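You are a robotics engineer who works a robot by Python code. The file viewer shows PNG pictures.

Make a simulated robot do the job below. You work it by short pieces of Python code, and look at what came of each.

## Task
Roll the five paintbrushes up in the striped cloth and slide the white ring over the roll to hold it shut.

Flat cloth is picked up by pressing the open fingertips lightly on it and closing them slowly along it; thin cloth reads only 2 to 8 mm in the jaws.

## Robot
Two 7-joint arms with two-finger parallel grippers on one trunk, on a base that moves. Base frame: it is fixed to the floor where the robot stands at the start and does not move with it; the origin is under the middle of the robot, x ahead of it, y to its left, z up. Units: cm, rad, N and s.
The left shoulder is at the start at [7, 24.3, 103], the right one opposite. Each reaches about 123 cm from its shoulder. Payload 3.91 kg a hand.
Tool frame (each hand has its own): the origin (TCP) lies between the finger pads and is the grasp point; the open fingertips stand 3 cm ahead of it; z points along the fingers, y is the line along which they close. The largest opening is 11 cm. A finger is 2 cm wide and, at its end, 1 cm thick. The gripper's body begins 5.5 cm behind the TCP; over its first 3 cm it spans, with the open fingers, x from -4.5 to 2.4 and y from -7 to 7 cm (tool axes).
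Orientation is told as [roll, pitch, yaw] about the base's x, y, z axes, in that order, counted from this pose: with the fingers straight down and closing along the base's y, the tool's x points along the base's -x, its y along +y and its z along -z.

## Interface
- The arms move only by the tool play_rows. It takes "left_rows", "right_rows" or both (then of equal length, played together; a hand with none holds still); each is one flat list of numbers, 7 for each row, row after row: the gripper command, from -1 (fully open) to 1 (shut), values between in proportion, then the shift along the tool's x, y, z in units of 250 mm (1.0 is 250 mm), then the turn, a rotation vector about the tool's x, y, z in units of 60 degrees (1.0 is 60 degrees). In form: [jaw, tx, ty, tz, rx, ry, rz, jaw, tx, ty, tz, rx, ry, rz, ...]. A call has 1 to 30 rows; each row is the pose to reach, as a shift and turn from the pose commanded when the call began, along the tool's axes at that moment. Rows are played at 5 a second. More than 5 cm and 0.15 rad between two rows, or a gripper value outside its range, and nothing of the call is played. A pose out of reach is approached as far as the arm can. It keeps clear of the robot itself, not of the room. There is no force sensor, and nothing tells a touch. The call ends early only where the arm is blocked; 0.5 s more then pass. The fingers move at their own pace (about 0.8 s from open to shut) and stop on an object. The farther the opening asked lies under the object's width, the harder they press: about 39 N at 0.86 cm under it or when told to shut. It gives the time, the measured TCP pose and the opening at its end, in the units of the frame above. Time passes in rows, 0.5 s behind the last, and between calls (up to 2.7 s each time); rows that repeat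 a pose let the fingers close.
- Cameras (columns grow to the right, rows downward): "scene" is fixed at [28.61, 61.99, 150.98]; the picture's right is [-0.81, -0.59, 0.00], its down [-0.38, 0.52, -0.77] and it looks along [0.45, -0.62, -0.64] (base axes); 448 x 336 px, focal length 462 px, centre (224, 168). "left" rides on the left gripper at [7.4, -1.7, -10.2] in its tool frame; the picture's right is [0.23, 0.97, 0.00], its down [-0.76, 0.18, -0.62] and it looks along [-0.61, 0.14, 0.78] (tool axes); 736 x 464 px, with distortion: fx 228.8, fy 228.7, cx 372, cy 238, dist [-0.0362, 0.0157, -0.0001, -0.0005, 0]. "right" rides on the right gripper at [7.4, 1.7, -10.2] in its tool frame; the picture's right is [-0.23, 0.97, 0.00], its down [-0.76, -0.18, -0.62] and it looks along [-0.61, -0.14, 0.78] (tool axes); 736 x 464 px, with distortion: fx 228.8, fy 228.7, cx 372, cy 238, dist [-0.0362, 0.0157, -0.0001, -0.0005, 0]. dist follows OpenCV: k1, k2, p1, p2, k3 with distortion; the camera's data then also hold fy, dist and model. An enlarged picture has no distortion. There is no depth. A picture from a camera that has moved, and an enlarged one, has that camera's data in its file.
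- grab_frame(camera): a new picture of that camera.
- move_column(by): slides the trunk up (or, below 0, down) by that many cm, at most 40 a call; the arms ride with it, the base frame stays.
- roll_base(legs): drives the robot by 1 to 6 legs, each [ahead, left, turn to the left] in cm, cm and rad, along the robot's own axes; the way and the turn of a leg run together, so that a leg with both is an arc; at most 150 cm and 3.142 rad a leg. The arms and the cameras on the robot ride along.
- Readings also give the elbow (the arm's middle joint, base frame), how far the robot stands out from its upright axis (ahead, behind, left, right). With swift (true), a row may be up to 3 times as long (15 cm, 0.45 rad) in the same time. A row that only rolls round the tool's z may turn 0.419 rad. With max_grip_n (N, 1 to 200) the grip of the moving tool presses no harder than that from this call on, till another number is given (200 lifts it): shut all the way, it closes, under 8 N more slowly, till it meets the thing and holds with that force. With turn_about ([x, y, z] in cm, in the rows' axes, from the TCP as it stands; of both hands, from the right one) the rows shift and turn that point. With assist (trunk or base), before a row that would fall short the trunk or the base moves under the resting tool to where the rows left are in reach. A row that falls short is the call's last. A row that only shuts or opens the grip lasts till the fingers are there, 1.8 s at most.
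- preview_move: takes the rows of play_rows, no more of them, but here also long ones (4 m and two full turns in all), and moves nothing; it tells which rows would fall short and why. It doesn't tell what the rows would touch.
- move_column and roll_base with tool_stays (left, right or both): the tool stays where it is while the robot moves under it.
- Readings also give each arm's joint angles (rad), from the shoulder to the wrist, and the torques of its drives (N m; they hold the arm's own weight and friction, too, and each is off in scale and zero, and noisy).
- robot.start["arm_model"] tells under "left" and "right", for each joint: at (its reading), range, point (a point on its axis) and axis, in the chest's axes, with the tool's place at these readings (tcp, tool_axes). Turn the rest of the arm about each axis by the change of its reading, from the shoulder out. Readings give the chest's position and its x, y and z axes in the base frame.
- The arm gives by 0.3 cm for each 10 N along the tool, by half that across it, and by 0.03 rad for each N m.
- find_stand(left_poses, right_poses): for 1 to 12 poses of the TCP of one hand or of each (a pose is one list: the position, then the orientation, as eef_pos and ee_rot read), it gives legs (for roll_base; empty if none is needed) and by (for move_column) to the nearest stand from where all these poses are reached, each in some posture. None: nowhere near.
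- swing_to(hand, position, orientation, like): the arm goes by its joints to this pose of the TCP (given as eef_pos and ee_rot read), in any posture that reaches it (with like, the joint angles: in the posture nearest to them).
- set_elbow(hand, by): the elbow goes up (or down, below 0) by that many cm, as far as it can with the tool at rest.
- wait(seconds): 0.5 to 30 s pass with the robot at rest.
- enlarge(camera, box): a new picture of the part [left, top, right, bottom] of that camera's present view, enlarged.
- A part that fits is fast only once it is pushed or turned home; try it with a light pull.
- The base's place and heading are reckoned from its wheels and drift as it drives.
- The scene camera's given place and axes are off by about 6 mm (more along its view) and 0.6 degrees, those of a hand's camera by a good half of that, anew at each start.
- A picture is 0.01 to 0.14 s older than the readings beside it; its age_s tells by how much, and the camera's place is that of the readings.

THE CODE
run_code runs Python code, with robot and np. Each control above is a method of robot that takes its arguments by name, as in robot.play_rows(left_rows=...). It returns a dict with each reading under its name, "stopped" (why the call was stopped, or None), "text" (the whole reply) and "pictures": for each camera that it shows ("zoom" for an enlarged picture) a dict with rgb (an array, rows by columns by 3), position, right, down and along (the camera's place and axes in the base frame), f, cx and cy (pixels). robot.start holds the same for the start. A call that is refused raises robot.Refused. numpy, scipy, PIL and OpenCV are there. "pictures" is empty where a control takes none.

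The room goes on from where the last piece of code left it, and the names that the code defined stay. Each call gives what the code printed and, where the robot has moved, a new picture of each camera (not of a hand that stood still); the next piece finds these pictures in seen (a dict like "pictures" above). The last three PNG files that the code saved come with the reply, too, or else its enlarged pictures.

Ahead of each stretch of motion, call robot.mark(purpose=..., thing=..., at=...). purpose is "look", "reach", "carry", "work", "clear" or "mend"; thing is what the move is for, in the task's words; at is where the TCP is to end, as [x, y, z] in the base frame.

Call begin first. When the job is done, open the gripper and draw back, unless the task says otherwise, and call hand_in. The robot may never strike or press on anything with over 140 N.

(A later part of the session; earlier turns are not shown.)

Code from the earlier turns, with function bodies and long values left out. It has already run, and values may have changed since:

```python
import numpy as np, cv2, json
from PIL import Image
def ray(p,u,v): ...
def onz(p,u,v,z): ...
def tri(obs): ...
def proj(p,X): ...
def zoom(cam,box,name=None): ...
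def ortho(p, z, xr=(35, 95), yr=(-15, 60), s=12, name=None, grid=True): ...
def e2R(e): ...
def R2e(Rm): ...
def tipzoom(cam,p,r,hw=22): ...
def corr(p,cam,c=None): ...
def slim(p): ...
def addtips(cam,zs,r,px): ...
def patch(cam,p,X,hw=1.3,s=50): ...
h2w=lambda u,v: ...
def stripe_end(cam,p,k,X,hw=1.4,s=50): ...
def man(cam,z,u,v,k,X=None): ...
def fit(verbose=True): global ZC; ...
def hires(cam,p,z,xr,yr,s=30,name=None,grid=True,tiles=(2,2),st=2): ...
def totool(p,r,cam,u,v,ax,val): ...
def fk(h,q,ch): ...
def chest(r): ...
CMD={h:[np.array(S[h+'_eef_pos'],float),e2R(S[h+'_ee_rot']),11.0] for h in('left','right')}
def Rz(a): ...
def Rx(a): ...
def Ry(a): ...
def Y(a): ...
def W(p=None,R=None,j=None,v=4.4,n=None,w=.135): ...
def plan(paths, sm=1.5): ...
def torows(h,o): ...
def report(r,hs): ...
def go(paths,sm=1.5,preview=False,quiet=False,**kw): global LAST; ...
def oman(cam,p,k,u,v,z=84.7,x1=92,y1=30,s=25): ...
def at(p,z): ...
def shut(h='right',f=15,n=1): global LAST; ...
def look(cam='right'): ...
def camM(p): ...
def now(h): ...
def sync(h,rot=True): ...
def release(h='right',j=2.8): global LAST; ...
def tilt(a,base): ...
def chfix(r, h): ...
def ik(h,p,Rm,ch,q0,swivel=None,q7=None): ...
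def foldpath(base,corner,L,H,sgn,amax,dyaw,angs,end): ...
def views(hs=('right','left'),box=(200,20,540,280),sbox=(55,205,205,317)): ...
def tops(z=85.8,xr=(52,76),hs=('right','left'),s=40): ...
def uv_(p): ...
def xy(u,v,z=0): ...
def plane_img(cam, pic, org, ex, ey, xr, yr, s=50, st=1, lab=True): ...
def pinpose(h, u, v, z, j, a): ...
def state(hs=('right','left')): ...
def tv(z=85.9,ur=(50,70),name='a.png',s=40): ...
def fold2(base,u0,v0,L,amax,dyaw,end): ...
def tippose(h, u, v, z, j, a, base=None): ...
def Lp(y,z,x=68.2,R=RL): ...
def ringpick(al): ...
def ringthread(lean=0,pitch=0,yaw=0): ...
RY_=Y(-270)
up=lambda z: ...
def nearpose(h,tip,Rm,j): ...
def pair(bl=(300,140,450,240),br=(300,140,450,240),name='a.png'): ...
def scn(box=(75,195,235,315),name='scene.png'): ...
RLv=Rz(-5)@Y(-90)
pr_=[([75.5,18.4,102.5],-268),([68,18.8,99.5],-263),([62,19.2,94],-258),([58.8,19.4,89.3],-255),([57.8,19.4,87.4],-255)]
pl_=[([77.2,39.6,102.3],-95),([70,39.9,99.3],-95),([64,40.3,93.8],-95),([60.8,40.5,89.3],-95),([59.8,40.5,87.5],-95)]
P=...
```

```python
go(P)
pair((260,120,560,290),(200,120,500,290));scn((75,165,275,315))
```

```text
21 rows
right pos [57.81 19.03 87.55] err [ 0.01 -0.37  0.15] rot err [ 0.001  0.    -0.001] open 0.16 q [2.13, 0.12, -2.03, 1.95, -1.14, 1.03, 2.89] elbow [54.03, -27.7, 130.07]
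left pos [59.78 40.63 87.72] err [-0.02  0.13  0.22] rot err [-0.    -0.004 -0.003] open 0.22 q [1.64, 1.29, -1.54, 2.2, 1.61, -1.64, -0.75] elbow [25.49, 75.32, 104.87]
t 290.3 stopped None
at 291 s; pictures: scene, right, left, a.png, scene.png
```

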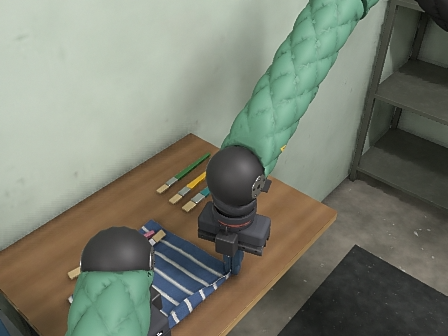

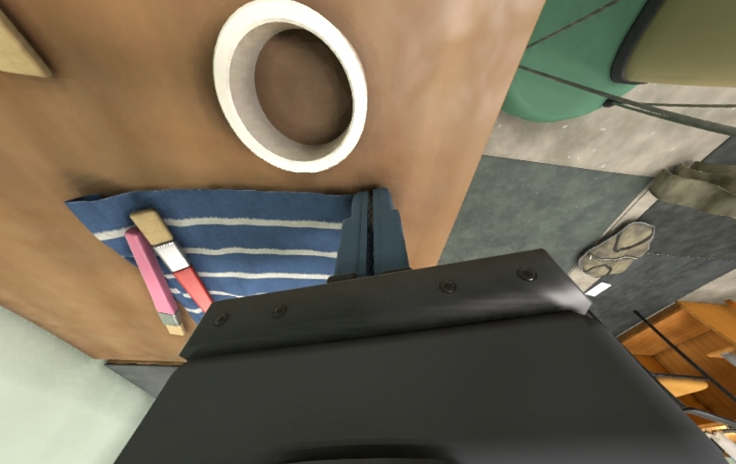

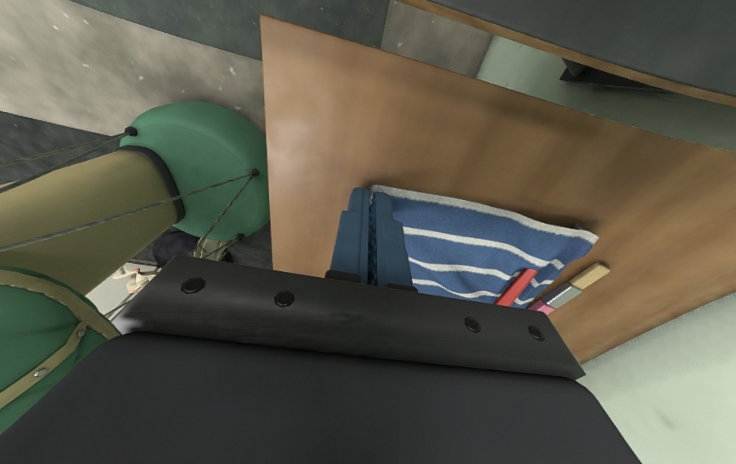

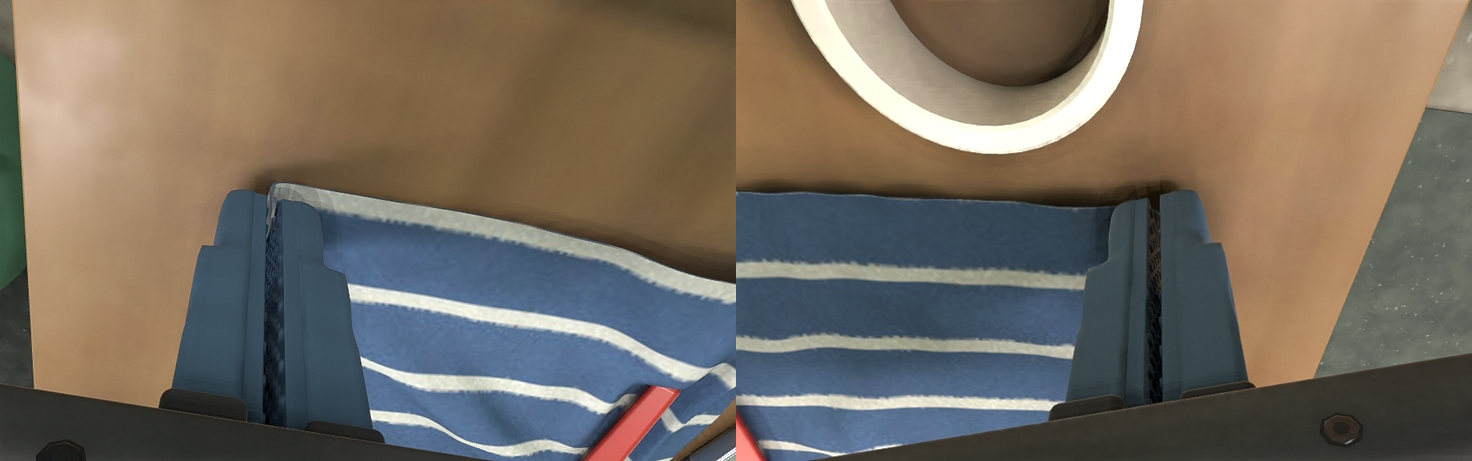

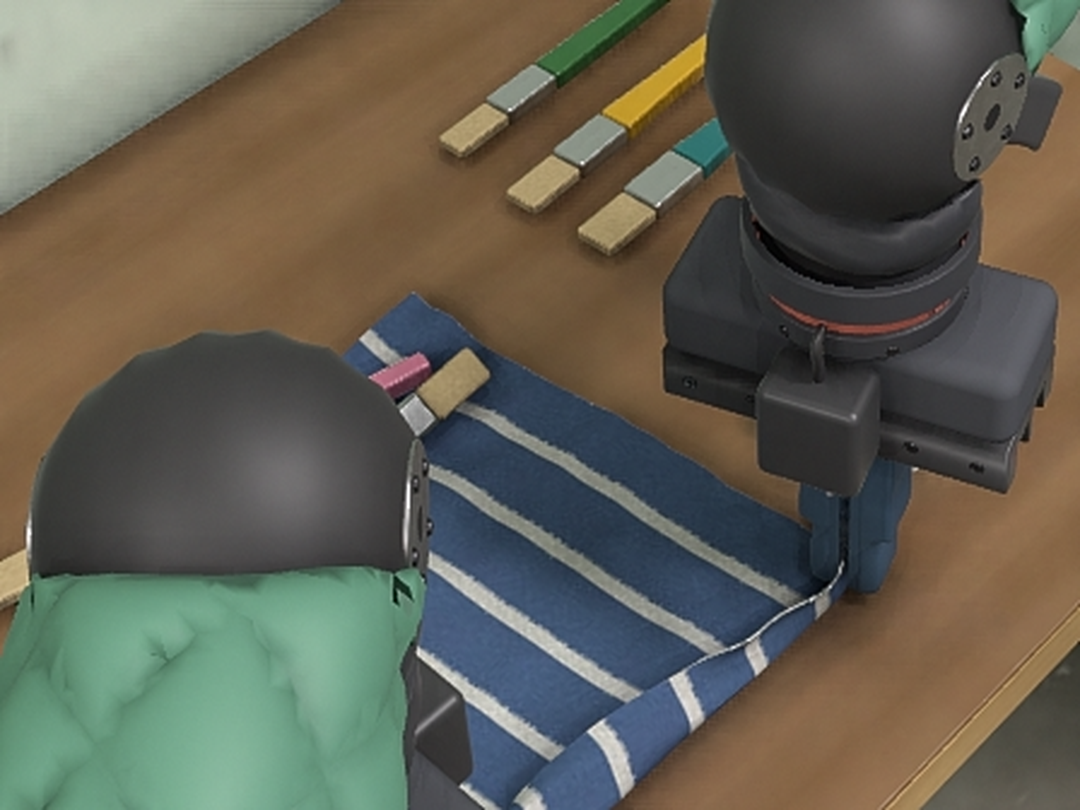

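```python
robot.mark(purpose='mend',thing='striped cloth',at=[75,20,96])
a0=CMD['right'][0].copy();b0=CMD['left'][0].copy()
go({'right':[W(a0+[-.8,0,0.1],None,2.0,n=3),W(a0+[-1.2,0,4.5],None,2.4,v=2),W(np.array([66,19,95.5]),Y(-263),4,v=3.5),W(np.array([75,19,96.5]),Y(-270),6,v=3.5),W(n=1)],
    'left':[W(b0+[-.8,0,0.1],None,2.0,n=3),W(b0+[-1.2,0,4.5],None,2.4,v=2),W(np.array([68,39.5,95.5]),Y(-95),4,v=3.5),W(np.array([77,39.,96.5]),Y(-95),6,v=3.5),W(n=1)]})
pl=now('left')[2];pr=now('right')[2]
a=hires('left',pl,84.4,(54,86),(26,44),s=32,st=2);b=hires('right',pr,84.4,(54,86),(14,32),s=32,st=2)
Image.fromarray(np.hstack([a,b])).save('a.png');scn((45,190,255,335))
```

```text
14 rows
right pos [74.95 18.72 96.49] err [-0.05 -0.28 -0.01] rot err [-0.001 -0.007  0.003] open 5.96 q [2.11, 0.13, -2.02, 1.56, -1.0, 1.23, 2.79] elbow [54.14, -27.77, 130.12]
left pos [77.08 38.88 96.45] err [ 0.08 -0.12 -0.05] rot err [ 0.004  0.005 -0.001] open 6.01 q [1.71, 1.01, -1.5, 1.78, 1.66, -1.75, -0.89] elbow [38.47, 67.98, 107.92]
t 294.2 stopped None
at 294 s; pictures: scene, right, left, a.png, scene.png
```

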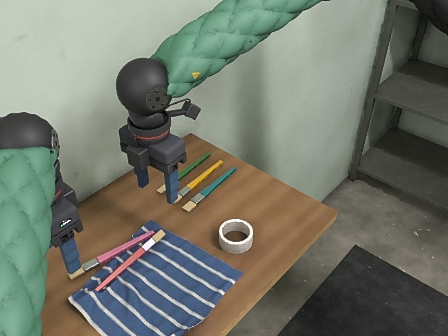

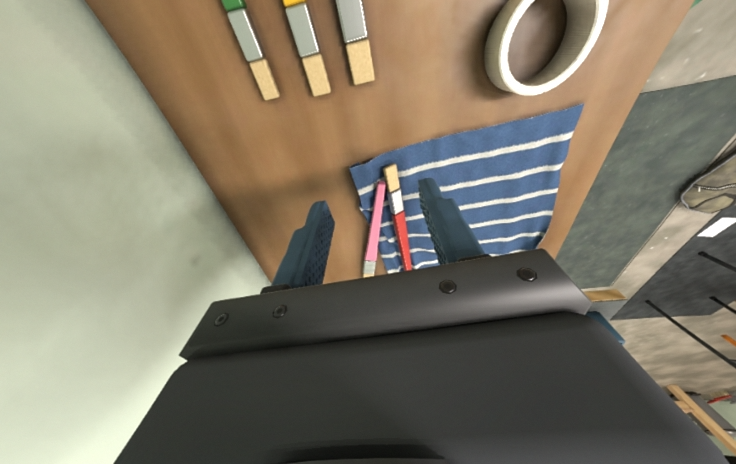

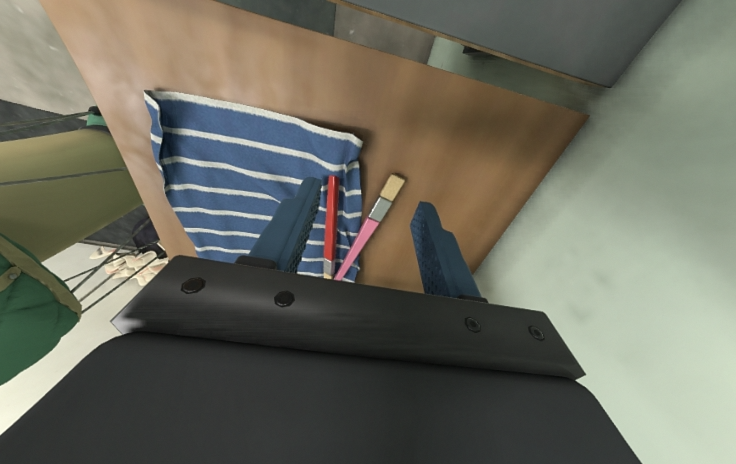

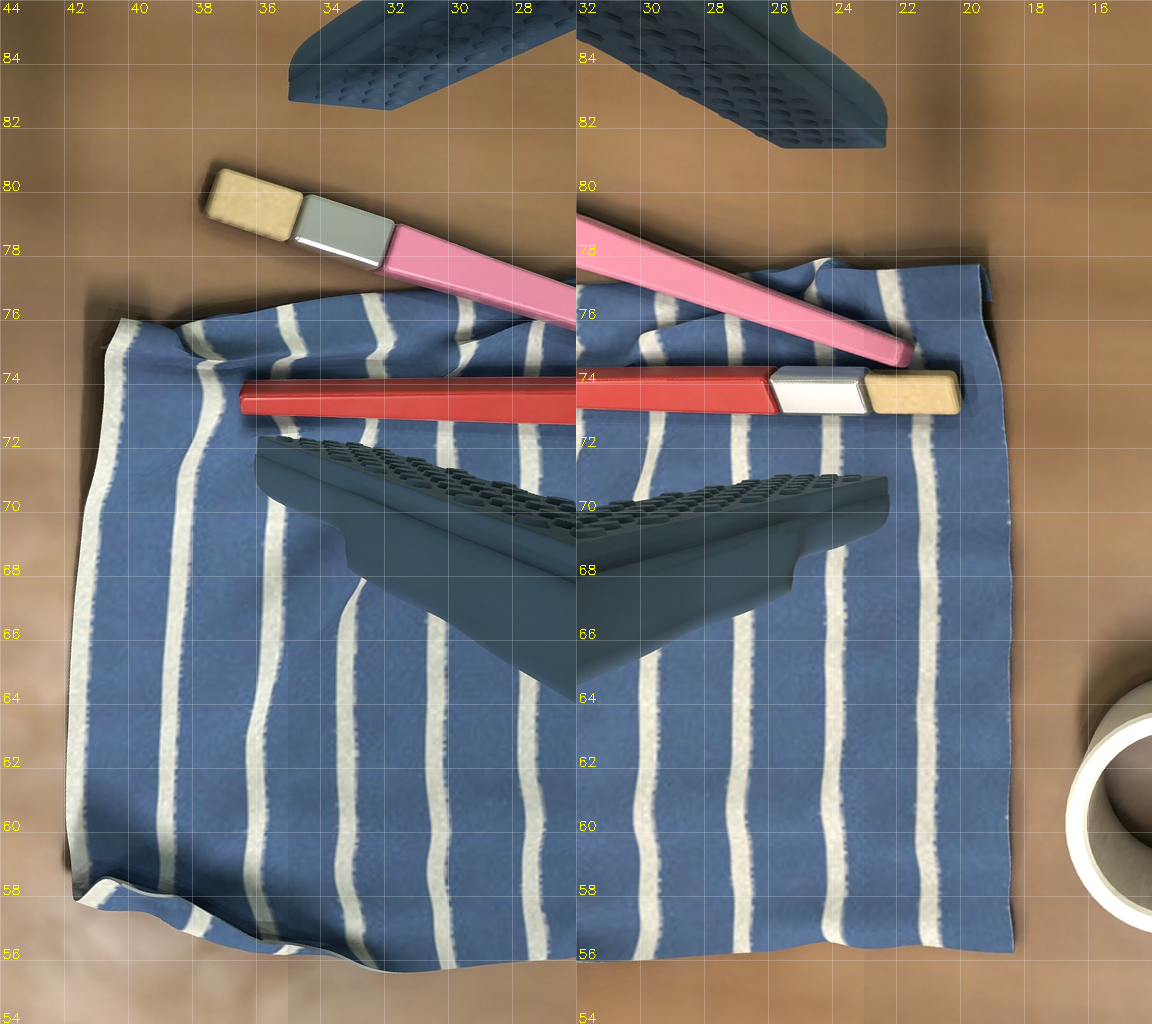

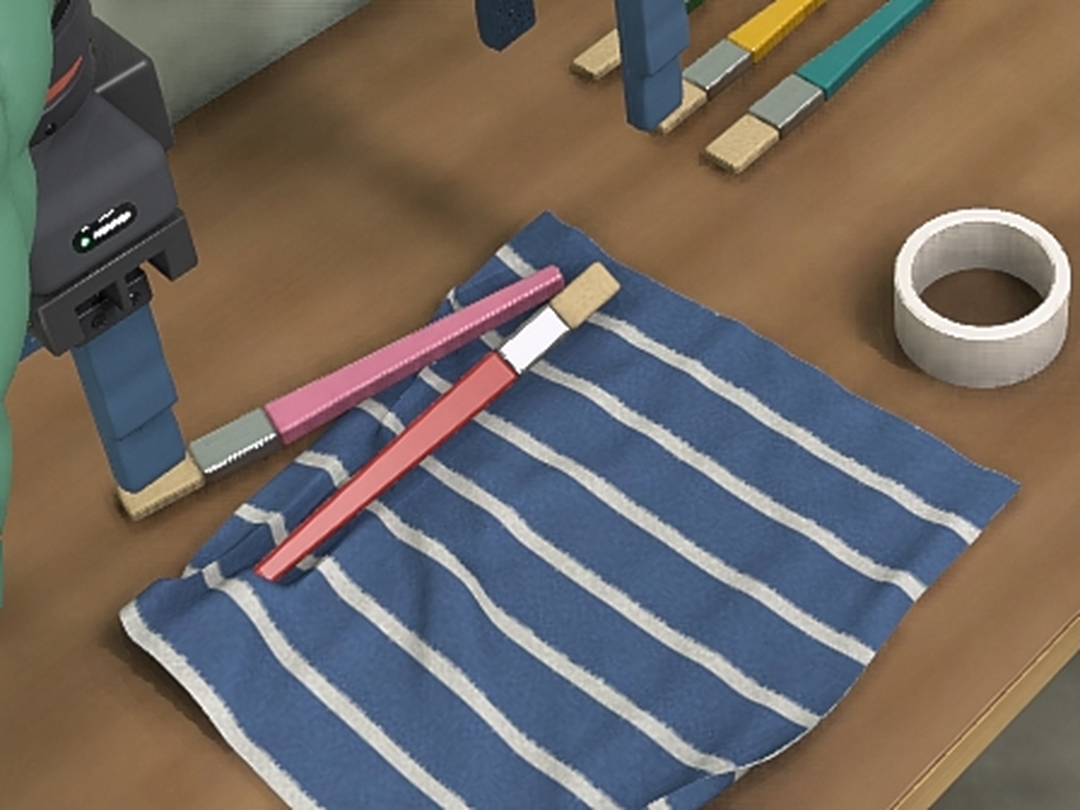

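```python
hires('right',pr,84.8,(70,86),(-1,15),s=60,name='a.png',st=1)
zr=zoom('right',[340,150,440,285]);zl=zoom('left',[300,130,440,285]);zs=zoom('scene',[60,210,180,310])
Image.fromarray(np.vstack([zr['rgb'],zl['rgb']])).save('b.png');Image.fromarray(up(zs)).save('c.png')
```

```text
at 294 s; pictures: a.png, b.png, c.png
```

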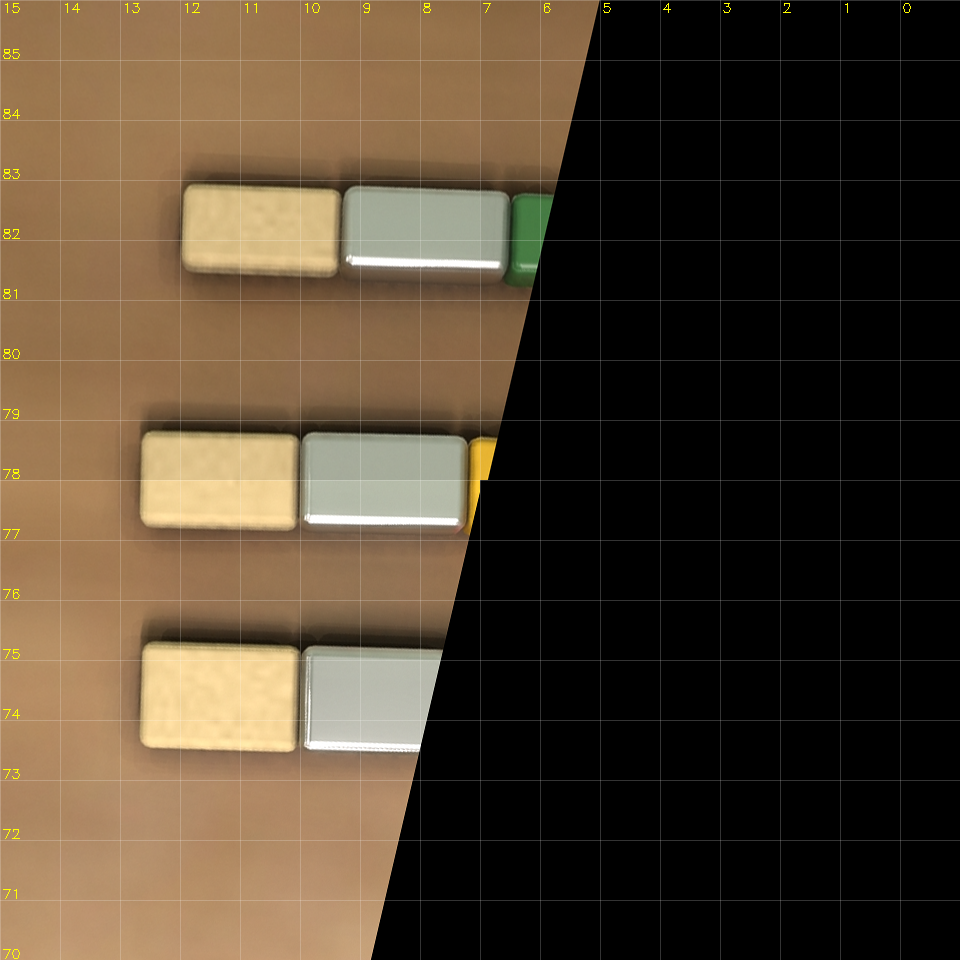

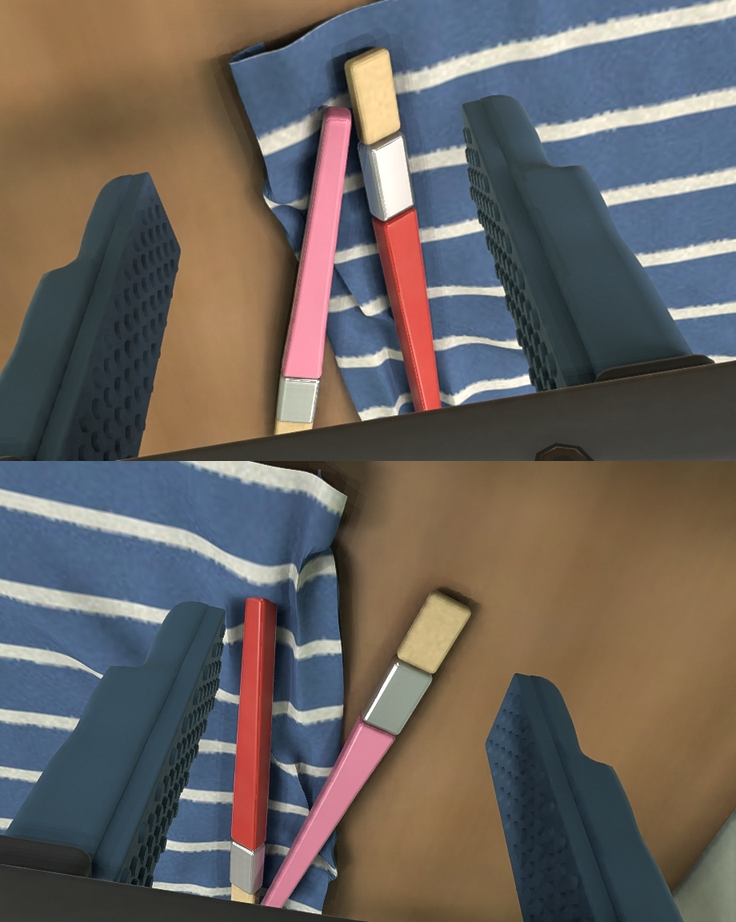

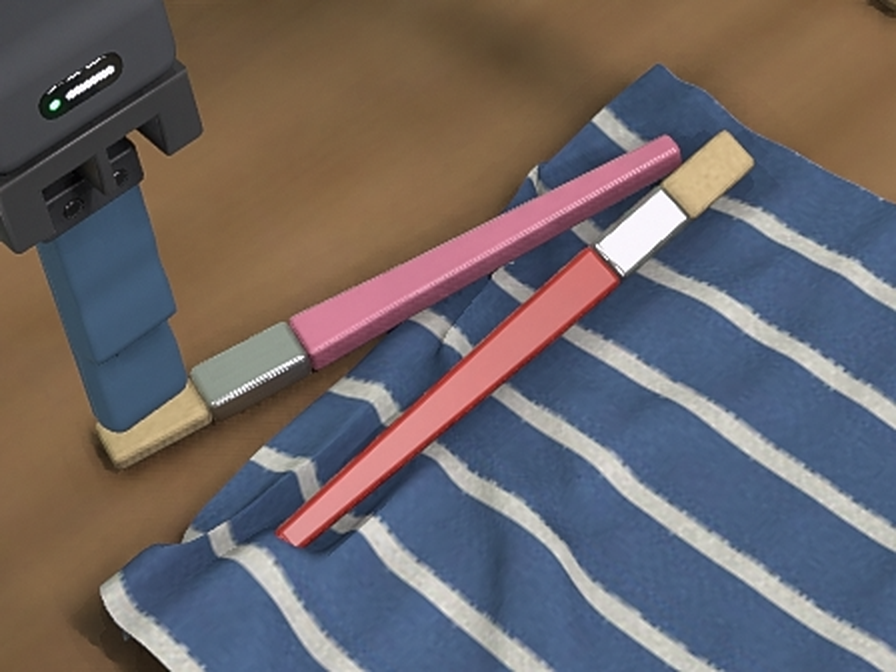

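```python
cr=corr(zr,'right');cl=corr(zl,'left');cs=corr(zs,'scene')
for nm,c_,a,b in [('red head',cr,(368,56),(738,148)),('red ferr',cr,(391,178),(643,231)),('red ferr near',cr,(412,207),(620,273)),('red ferr far',cr,(384,217),(598,245)),('red tip',cl,(255,600-461),(288,538)),('pink ferr',cl,(399,698-461),(248,360)),('pink tip',cr,(337,117),(670,144)),('pink head',cl,(450,604-461),(112,440)),
   ('far R corner',cr,(231,63),(660,65)),('far L corner',cl,(346,495-461),(102,597)),('far L notch',cl,(331,549-461),(184,538))]:
    X,e=tri([(c_,*a),(cs,b[0]/2,b[1]/2)]);print(nm,X.round(2),e)
```

```text
red head [73.58 19.91 84.8 ] [0.09, 0.09]
red ferr [73.53 23.9  85.02] [0.14, 0.14]
red ferr near [73.06 25.27 84.86] [0.1, 0.1]
red ferr far [73.99 25.14 85.28] [0.13, 0.13]
red tip [73.47 36.67 85.18] [0.08, 0.08]
pink ferr [78.85 33.38 84.78] [0.14, 0.14]
pink tip [74.81 21.3  85.41] [0.08, 0.08]
pink head [79.96 37.12 84.47] [0.13, 0.13]
far R corner [77.41 19.05 85.16] [0.14, 0.14]
far L corner [76.03 40.4  84.97] [0.01, 0.01]
far L notch [75.75 38.35 84.87] [0.31, 0.31]
at 294 s; pictures: none, as the robot has not moved
```

```python
RK=Y(-108);oL=np.array([0.0,0.15,0.05])
pK=np.array([79.0,33.85,87.1])+oL
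robot.mark(purpose='reach',thing='pink paintbrush',at=list(pK))
go({'left':[W(pK+[0,0,2.2],RK,2.7,v=2.8),W(pK,RK,2.7,v=.8),W(n=1)]})
print(now('left')[0]);zoom('left',[310,150,430,240],'a.png')
```

```text
9 rows
left pos [79.06 33.83 87.24] err [ 0.06 -0.17  0.09] rot err [ 0.004  0.003 -0.005] open 2.72 q [1.61, 0.94, -1.55, 1.77, 1.58, -1.64, -1.06] elbow [41.53, 66.08, 104.75]
t 296.1 stopped None
[79.1327454  33.83089899 87.14328096]
at 296 s; pictures: scene, left, a.png
```

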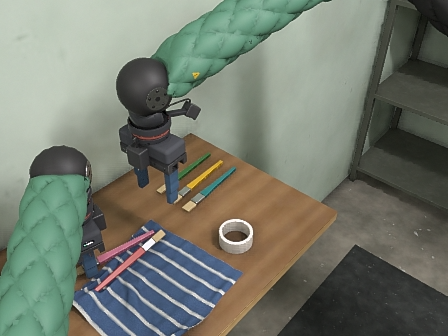

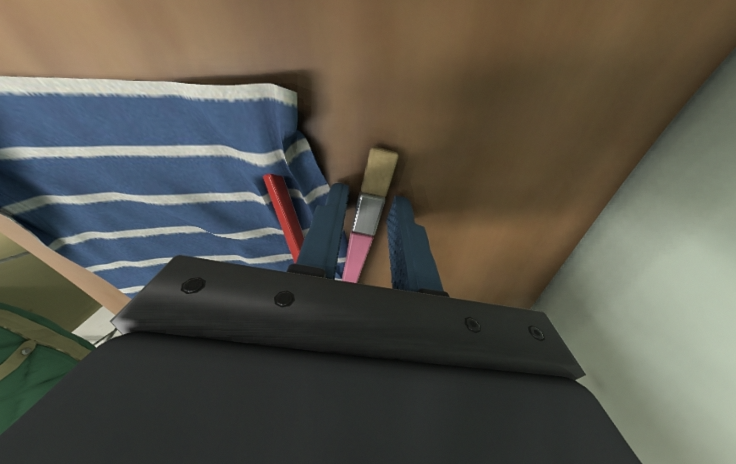

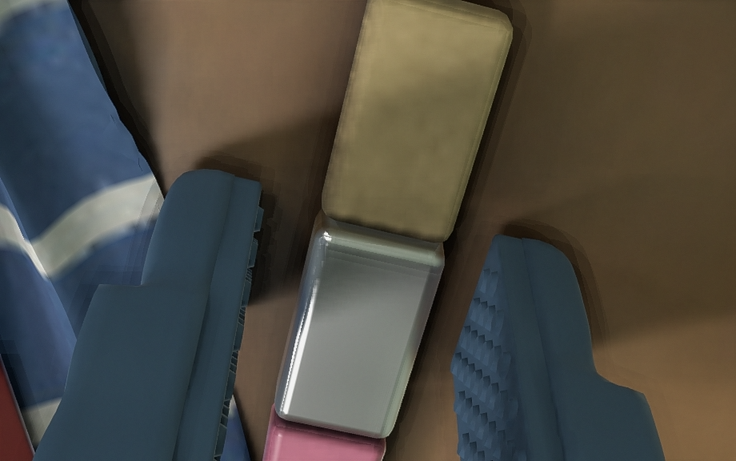

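```python
shut('left',6)
RL0=Y(-90)
pK2=np.array([66.65,33.95,87.4])+oL
robot.mark(purpose='carry',thing='pink paintbrush',at=list(pK2))
go({'left':[W(at(CMD['left'][0],89.8),RK,0,v=1.4),W(np.array([73,34,90.5]),Y(-98),0,v=2.4),W(at(pK2,89.3),RL0,0,v=2.2),W(pK2,RL0,0,v=.7),W(n=1)]})
print(now('left')[0])
hires('left',now('left')[2],85.0,(60,82),(26,43),s=45,name='a.png',st=1)
hires('right',now('right')[2],85.0,(60,82),(17,34),s=45,name='b.png',st=1);scn((45,190,255,335))
```

```text
left pos [79.03 33.8  87.23] err [ 0.03 -0.2   0.08] rot err [ 0.002  0.008 -0.004] open 1.58 q [1.61, 0.94, -1.55, 1.77, 1.59, -1.64, -1.06] elbow [41.47, 65.77, 104.76]
t 297.9 stopped None
13 rows
left pos [66.57 33.97 87.42] err [-0.08 -0.13 -0.03] rot err [-0.001  0.002 -0.007] open 1.58 q [1.62, 1.1, -1.54, 2.08, 1.61, -1.64, -0.6] elbow [34.68, 70.71, 104.6]
t 300.6 stopped None
[66.68822381 33.87442537 87.3739268 ]
at 301 s; pictures: scene, left, a.png, b.png, scene.png
```

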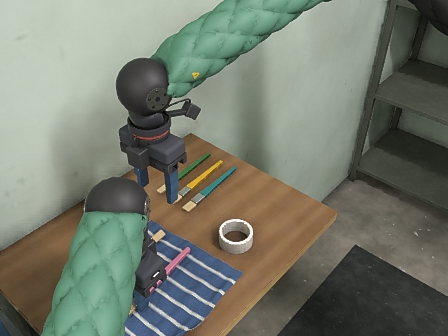

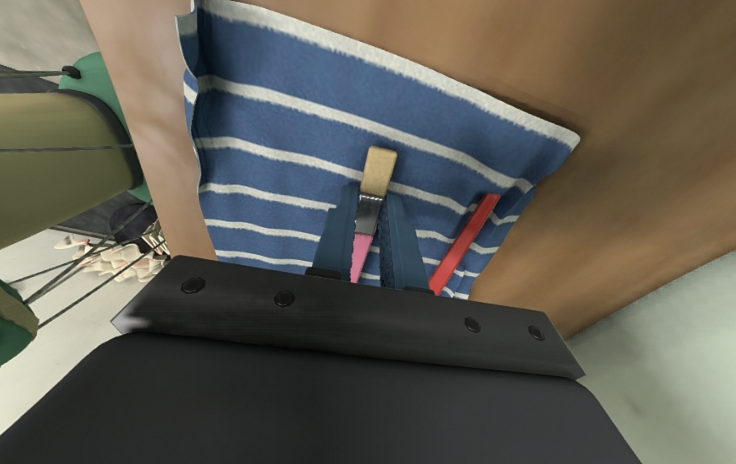

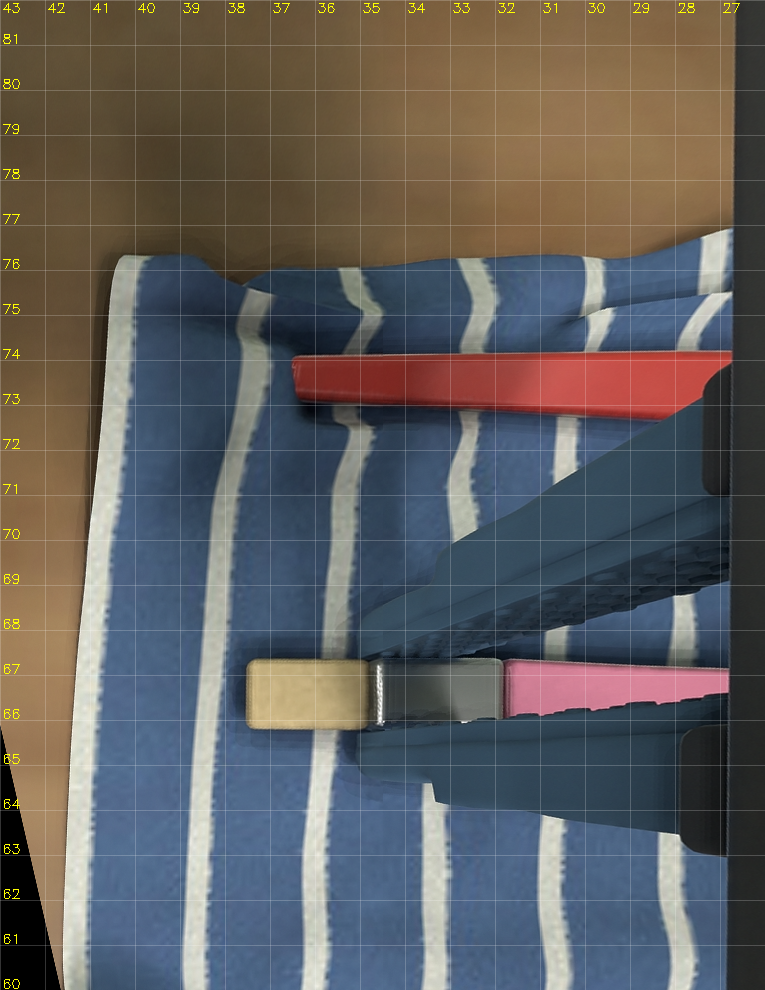

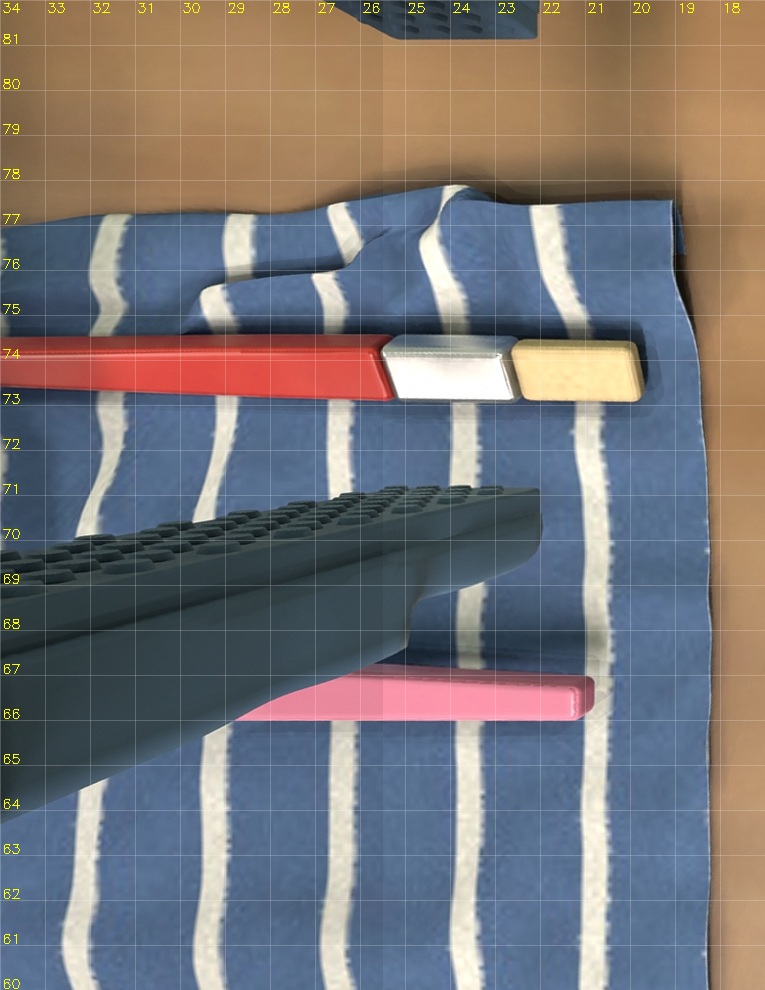

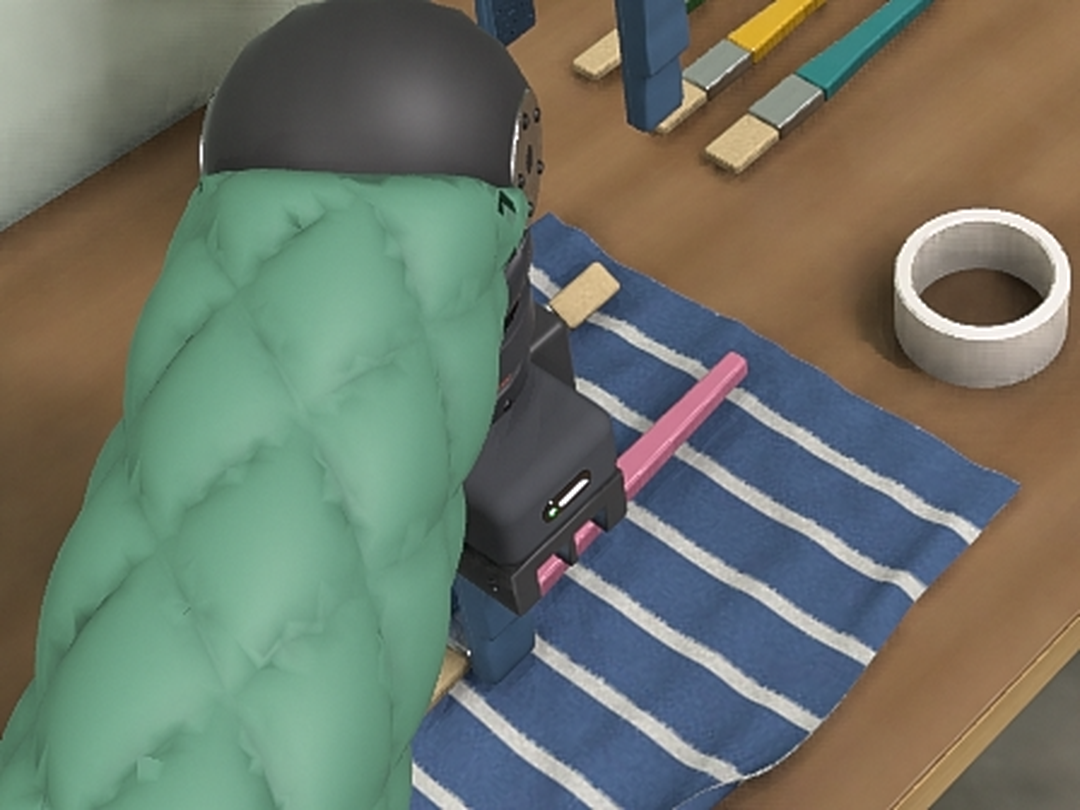

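```python
release('left',2.5)
oR=np.array([0.05,0.3,-0.22])
pP=nearpose('left',[72.6,39.5,84.12],RL0,2.5)+oL
pD=np.array([73.62,23.6,87.3])+oR
robot.mark(purpose='reach',thing='red paintbrush',at=list(pD))
go({'left':[W(at(CMD['left'][0],89.8),RL0,2.5,v=1.6),W(at(pP,89.6),RL0,2.5,v=3),W(pP,RL0,2.5,v=.9),W(n=1)],
    'right':[W(np.array([74.6,20,94.5]),RY_,4.5,v=3),W(at(pD,89.8),RY_,2.5,v=3),W(pD,RY_,2.5,v=.9),W(n=1)]})
print(now('left')[0]-CMD['left'][0],now('right')[0]);pair((310,150,430,240),(310,140,450,240))
```

```text
11 rows
left pos [73.75 39.46 87.19] err [-0.1  -0.19  0.02] rot err [ 0.001 -0.    -0.002] open 2.44 q [1.61, 1.09, -1.54, 1.89, 1.59, -1.64, -0.77] elbow [35.54, 70.47, 104.41]
right pos [73.56 23.69 87.23] err [-0.11 -0.21  0.15] rot err [-0.002 -0.001  0.006] open 2.51 q [2.04, 0.02, -2.07, 1.54, -1.05, 1.13, 2.85] elbow [56.33, -22.25, 125.98]
t 304.4 stopped None
[ 0.04228954 -0.21370297  0.12191632] [73.56574361 23.59512505 87.21628922]
at 305 s; pictures: scene, right, left, a.png
```

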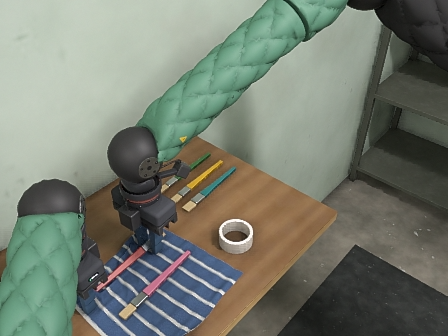

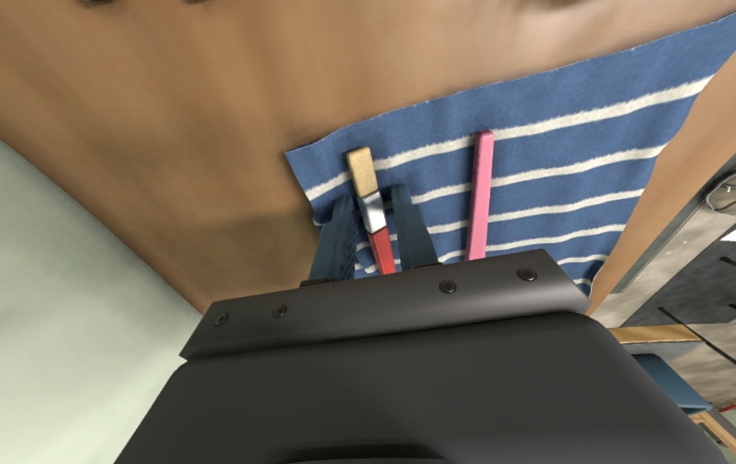

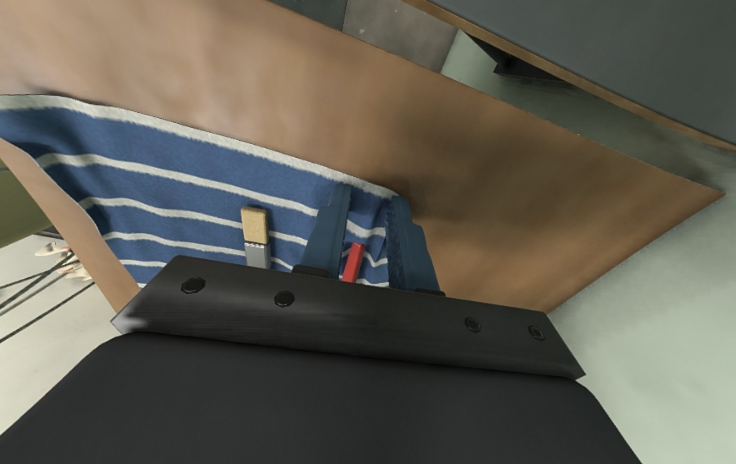

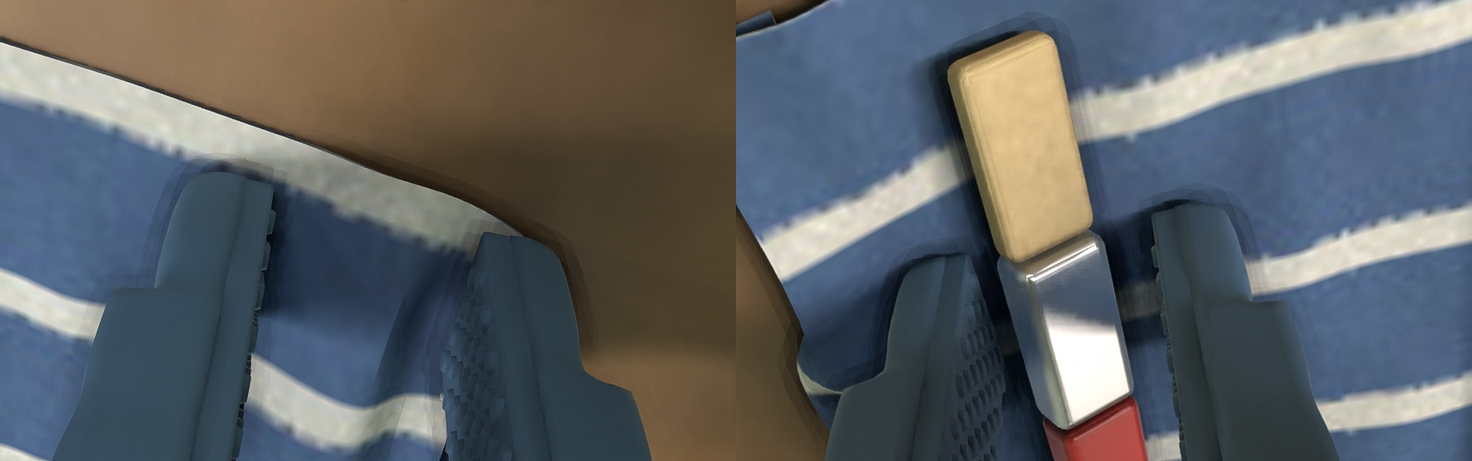

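```python
RDt=Ry(-8)@RY_
tip=CMD['right'][0]+RY_@np.array([0,0,3.])+[0.03,0,0.25]
go({'right':[W(tip-RDt@np.array([0,0,3.]),RDt,2.1,n=2),W(n=1)]},sm=1.0,quiet=True)
shut('right',6)
robot.mark(purpose='carry',thing='red paintbrush',at=list(CMD['right'][0]+[0,-1.5,1.5]))
go({'right':[W(CMD['right'][0]+[0,-1.5,.3],RDt,0,v=.6),W(CMD['right'][0]+[-.3,-1.5,1.8],RDt,0,v=.8),W(n=1)]})
pair((300,150,440,280),(310,140,450,240));scn((45,190,255,335))
```

```text
right pos [73.27 23.57 87.69] err [-0.01 -0.33  0.39] rot err [ 0.005 -0.001  0.006] open 1.61 q [2.09, 0.01, -2.11, 1.61, -1.16, 1.03, 2.96] elbow [54.92, -21.76, 128.47]
t 307.5 stopped None
7 rows
right pos [72.91 22.11 89.42] err [-0.07 -0.29  0.32] rot err [ 0.003 -0.001  0.006] open 1.61 q [2.12, 0.04, -2.1, 1.64, -1.15, 1.04, 2.95] elbow [54.45, -23.37, 129.83]
t 309.3 stopped None
at 309 s; pictures: scene, right, a.png, scene.png
```

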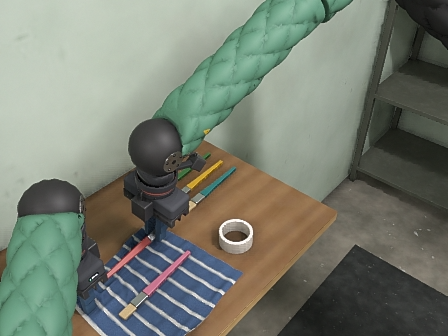

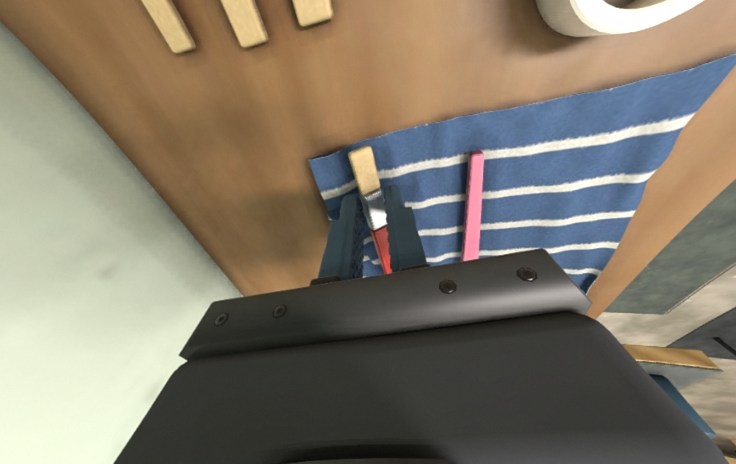

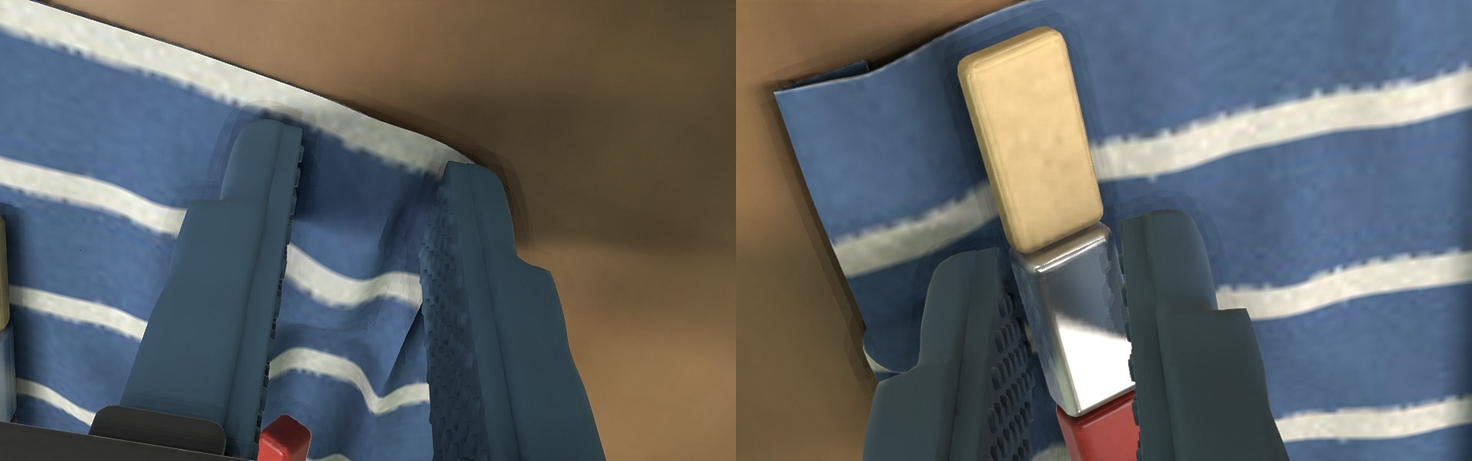

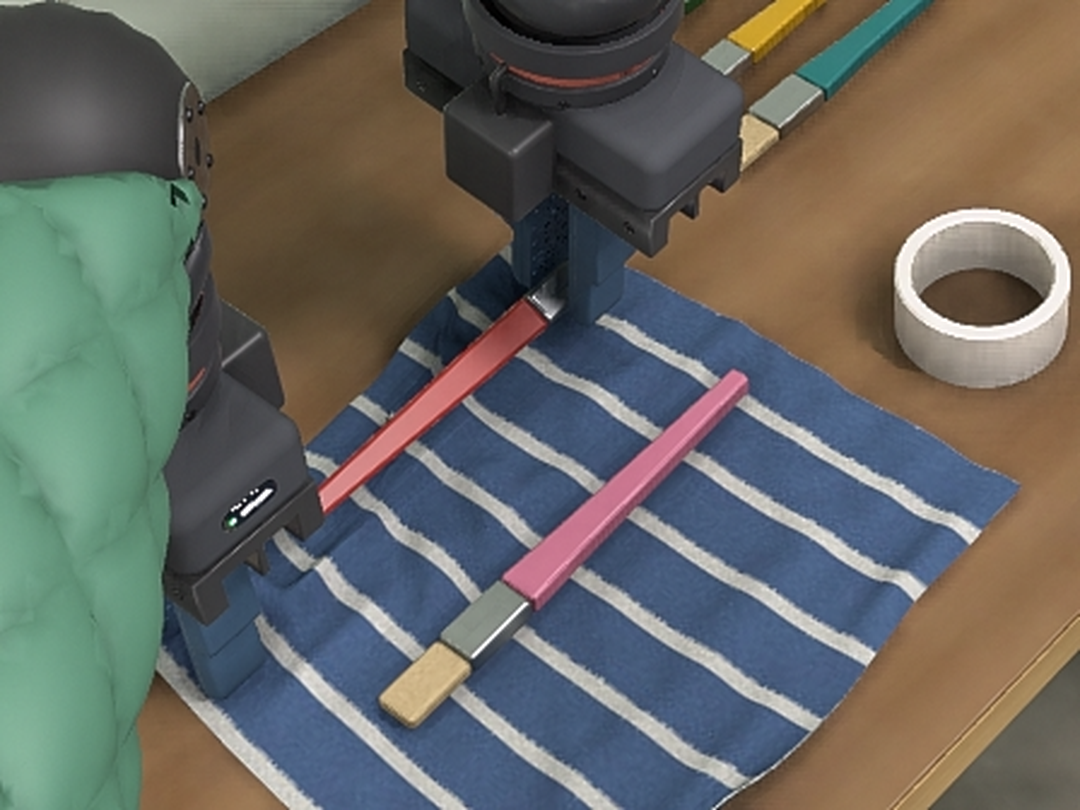

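```python
pD=np.array([69.3,24.35,87.5])+oR;RD=Y(-270)
robot.mark(purpose='carry',thing='red paintbrush',at=list(pD))
go({'right':[W(np.array([70.2,24.4,89.0]),RD,0,v=1.5),W(pD,RD,0,v=.7),W(n=1)],
    'left':[W(CMD['left'][0]+[0,0.3,4.0],RL0,4,v=2),W(np.array([74.5,39.8,93.5]),RL0,7,v=2),W(n=1)]})
release('right',2.0)
print(now('right')[0])
hires('left',now('left')[2],84.6,(62,80),(25,43),s=50,name='a.png',st=1)
zoom('right',[270,110,470,260],'b.png');scn((45,190,255,335))
```

```text
8 rows
right pos [69.27 24.4  87.53] err [-0.08 -0.25  0.25] rot err [0.004 0.001 0.006] open 1.6 q [2.07, 0.02, -2.06, 1.63, -1.05, 1.1, 2.92] elbow [55.73, -21.85, 127.29]
left pos [74.44 39.56 93.45] err [-0.06 -0.24 -0.05] rot err [ 0.002  0.002 -0.   ] open 7.01 q [1.69, 1.07, -1.52, 1.85, 1.65, -1.72, -0.78] elbow [36.32, 70.02, 106.72]
t 311.2 stopped None
[69.25060769 24.22222078 87.35430544]
at 312 s; pictures: scene, right, left, a.png, b.png, scene.png
```

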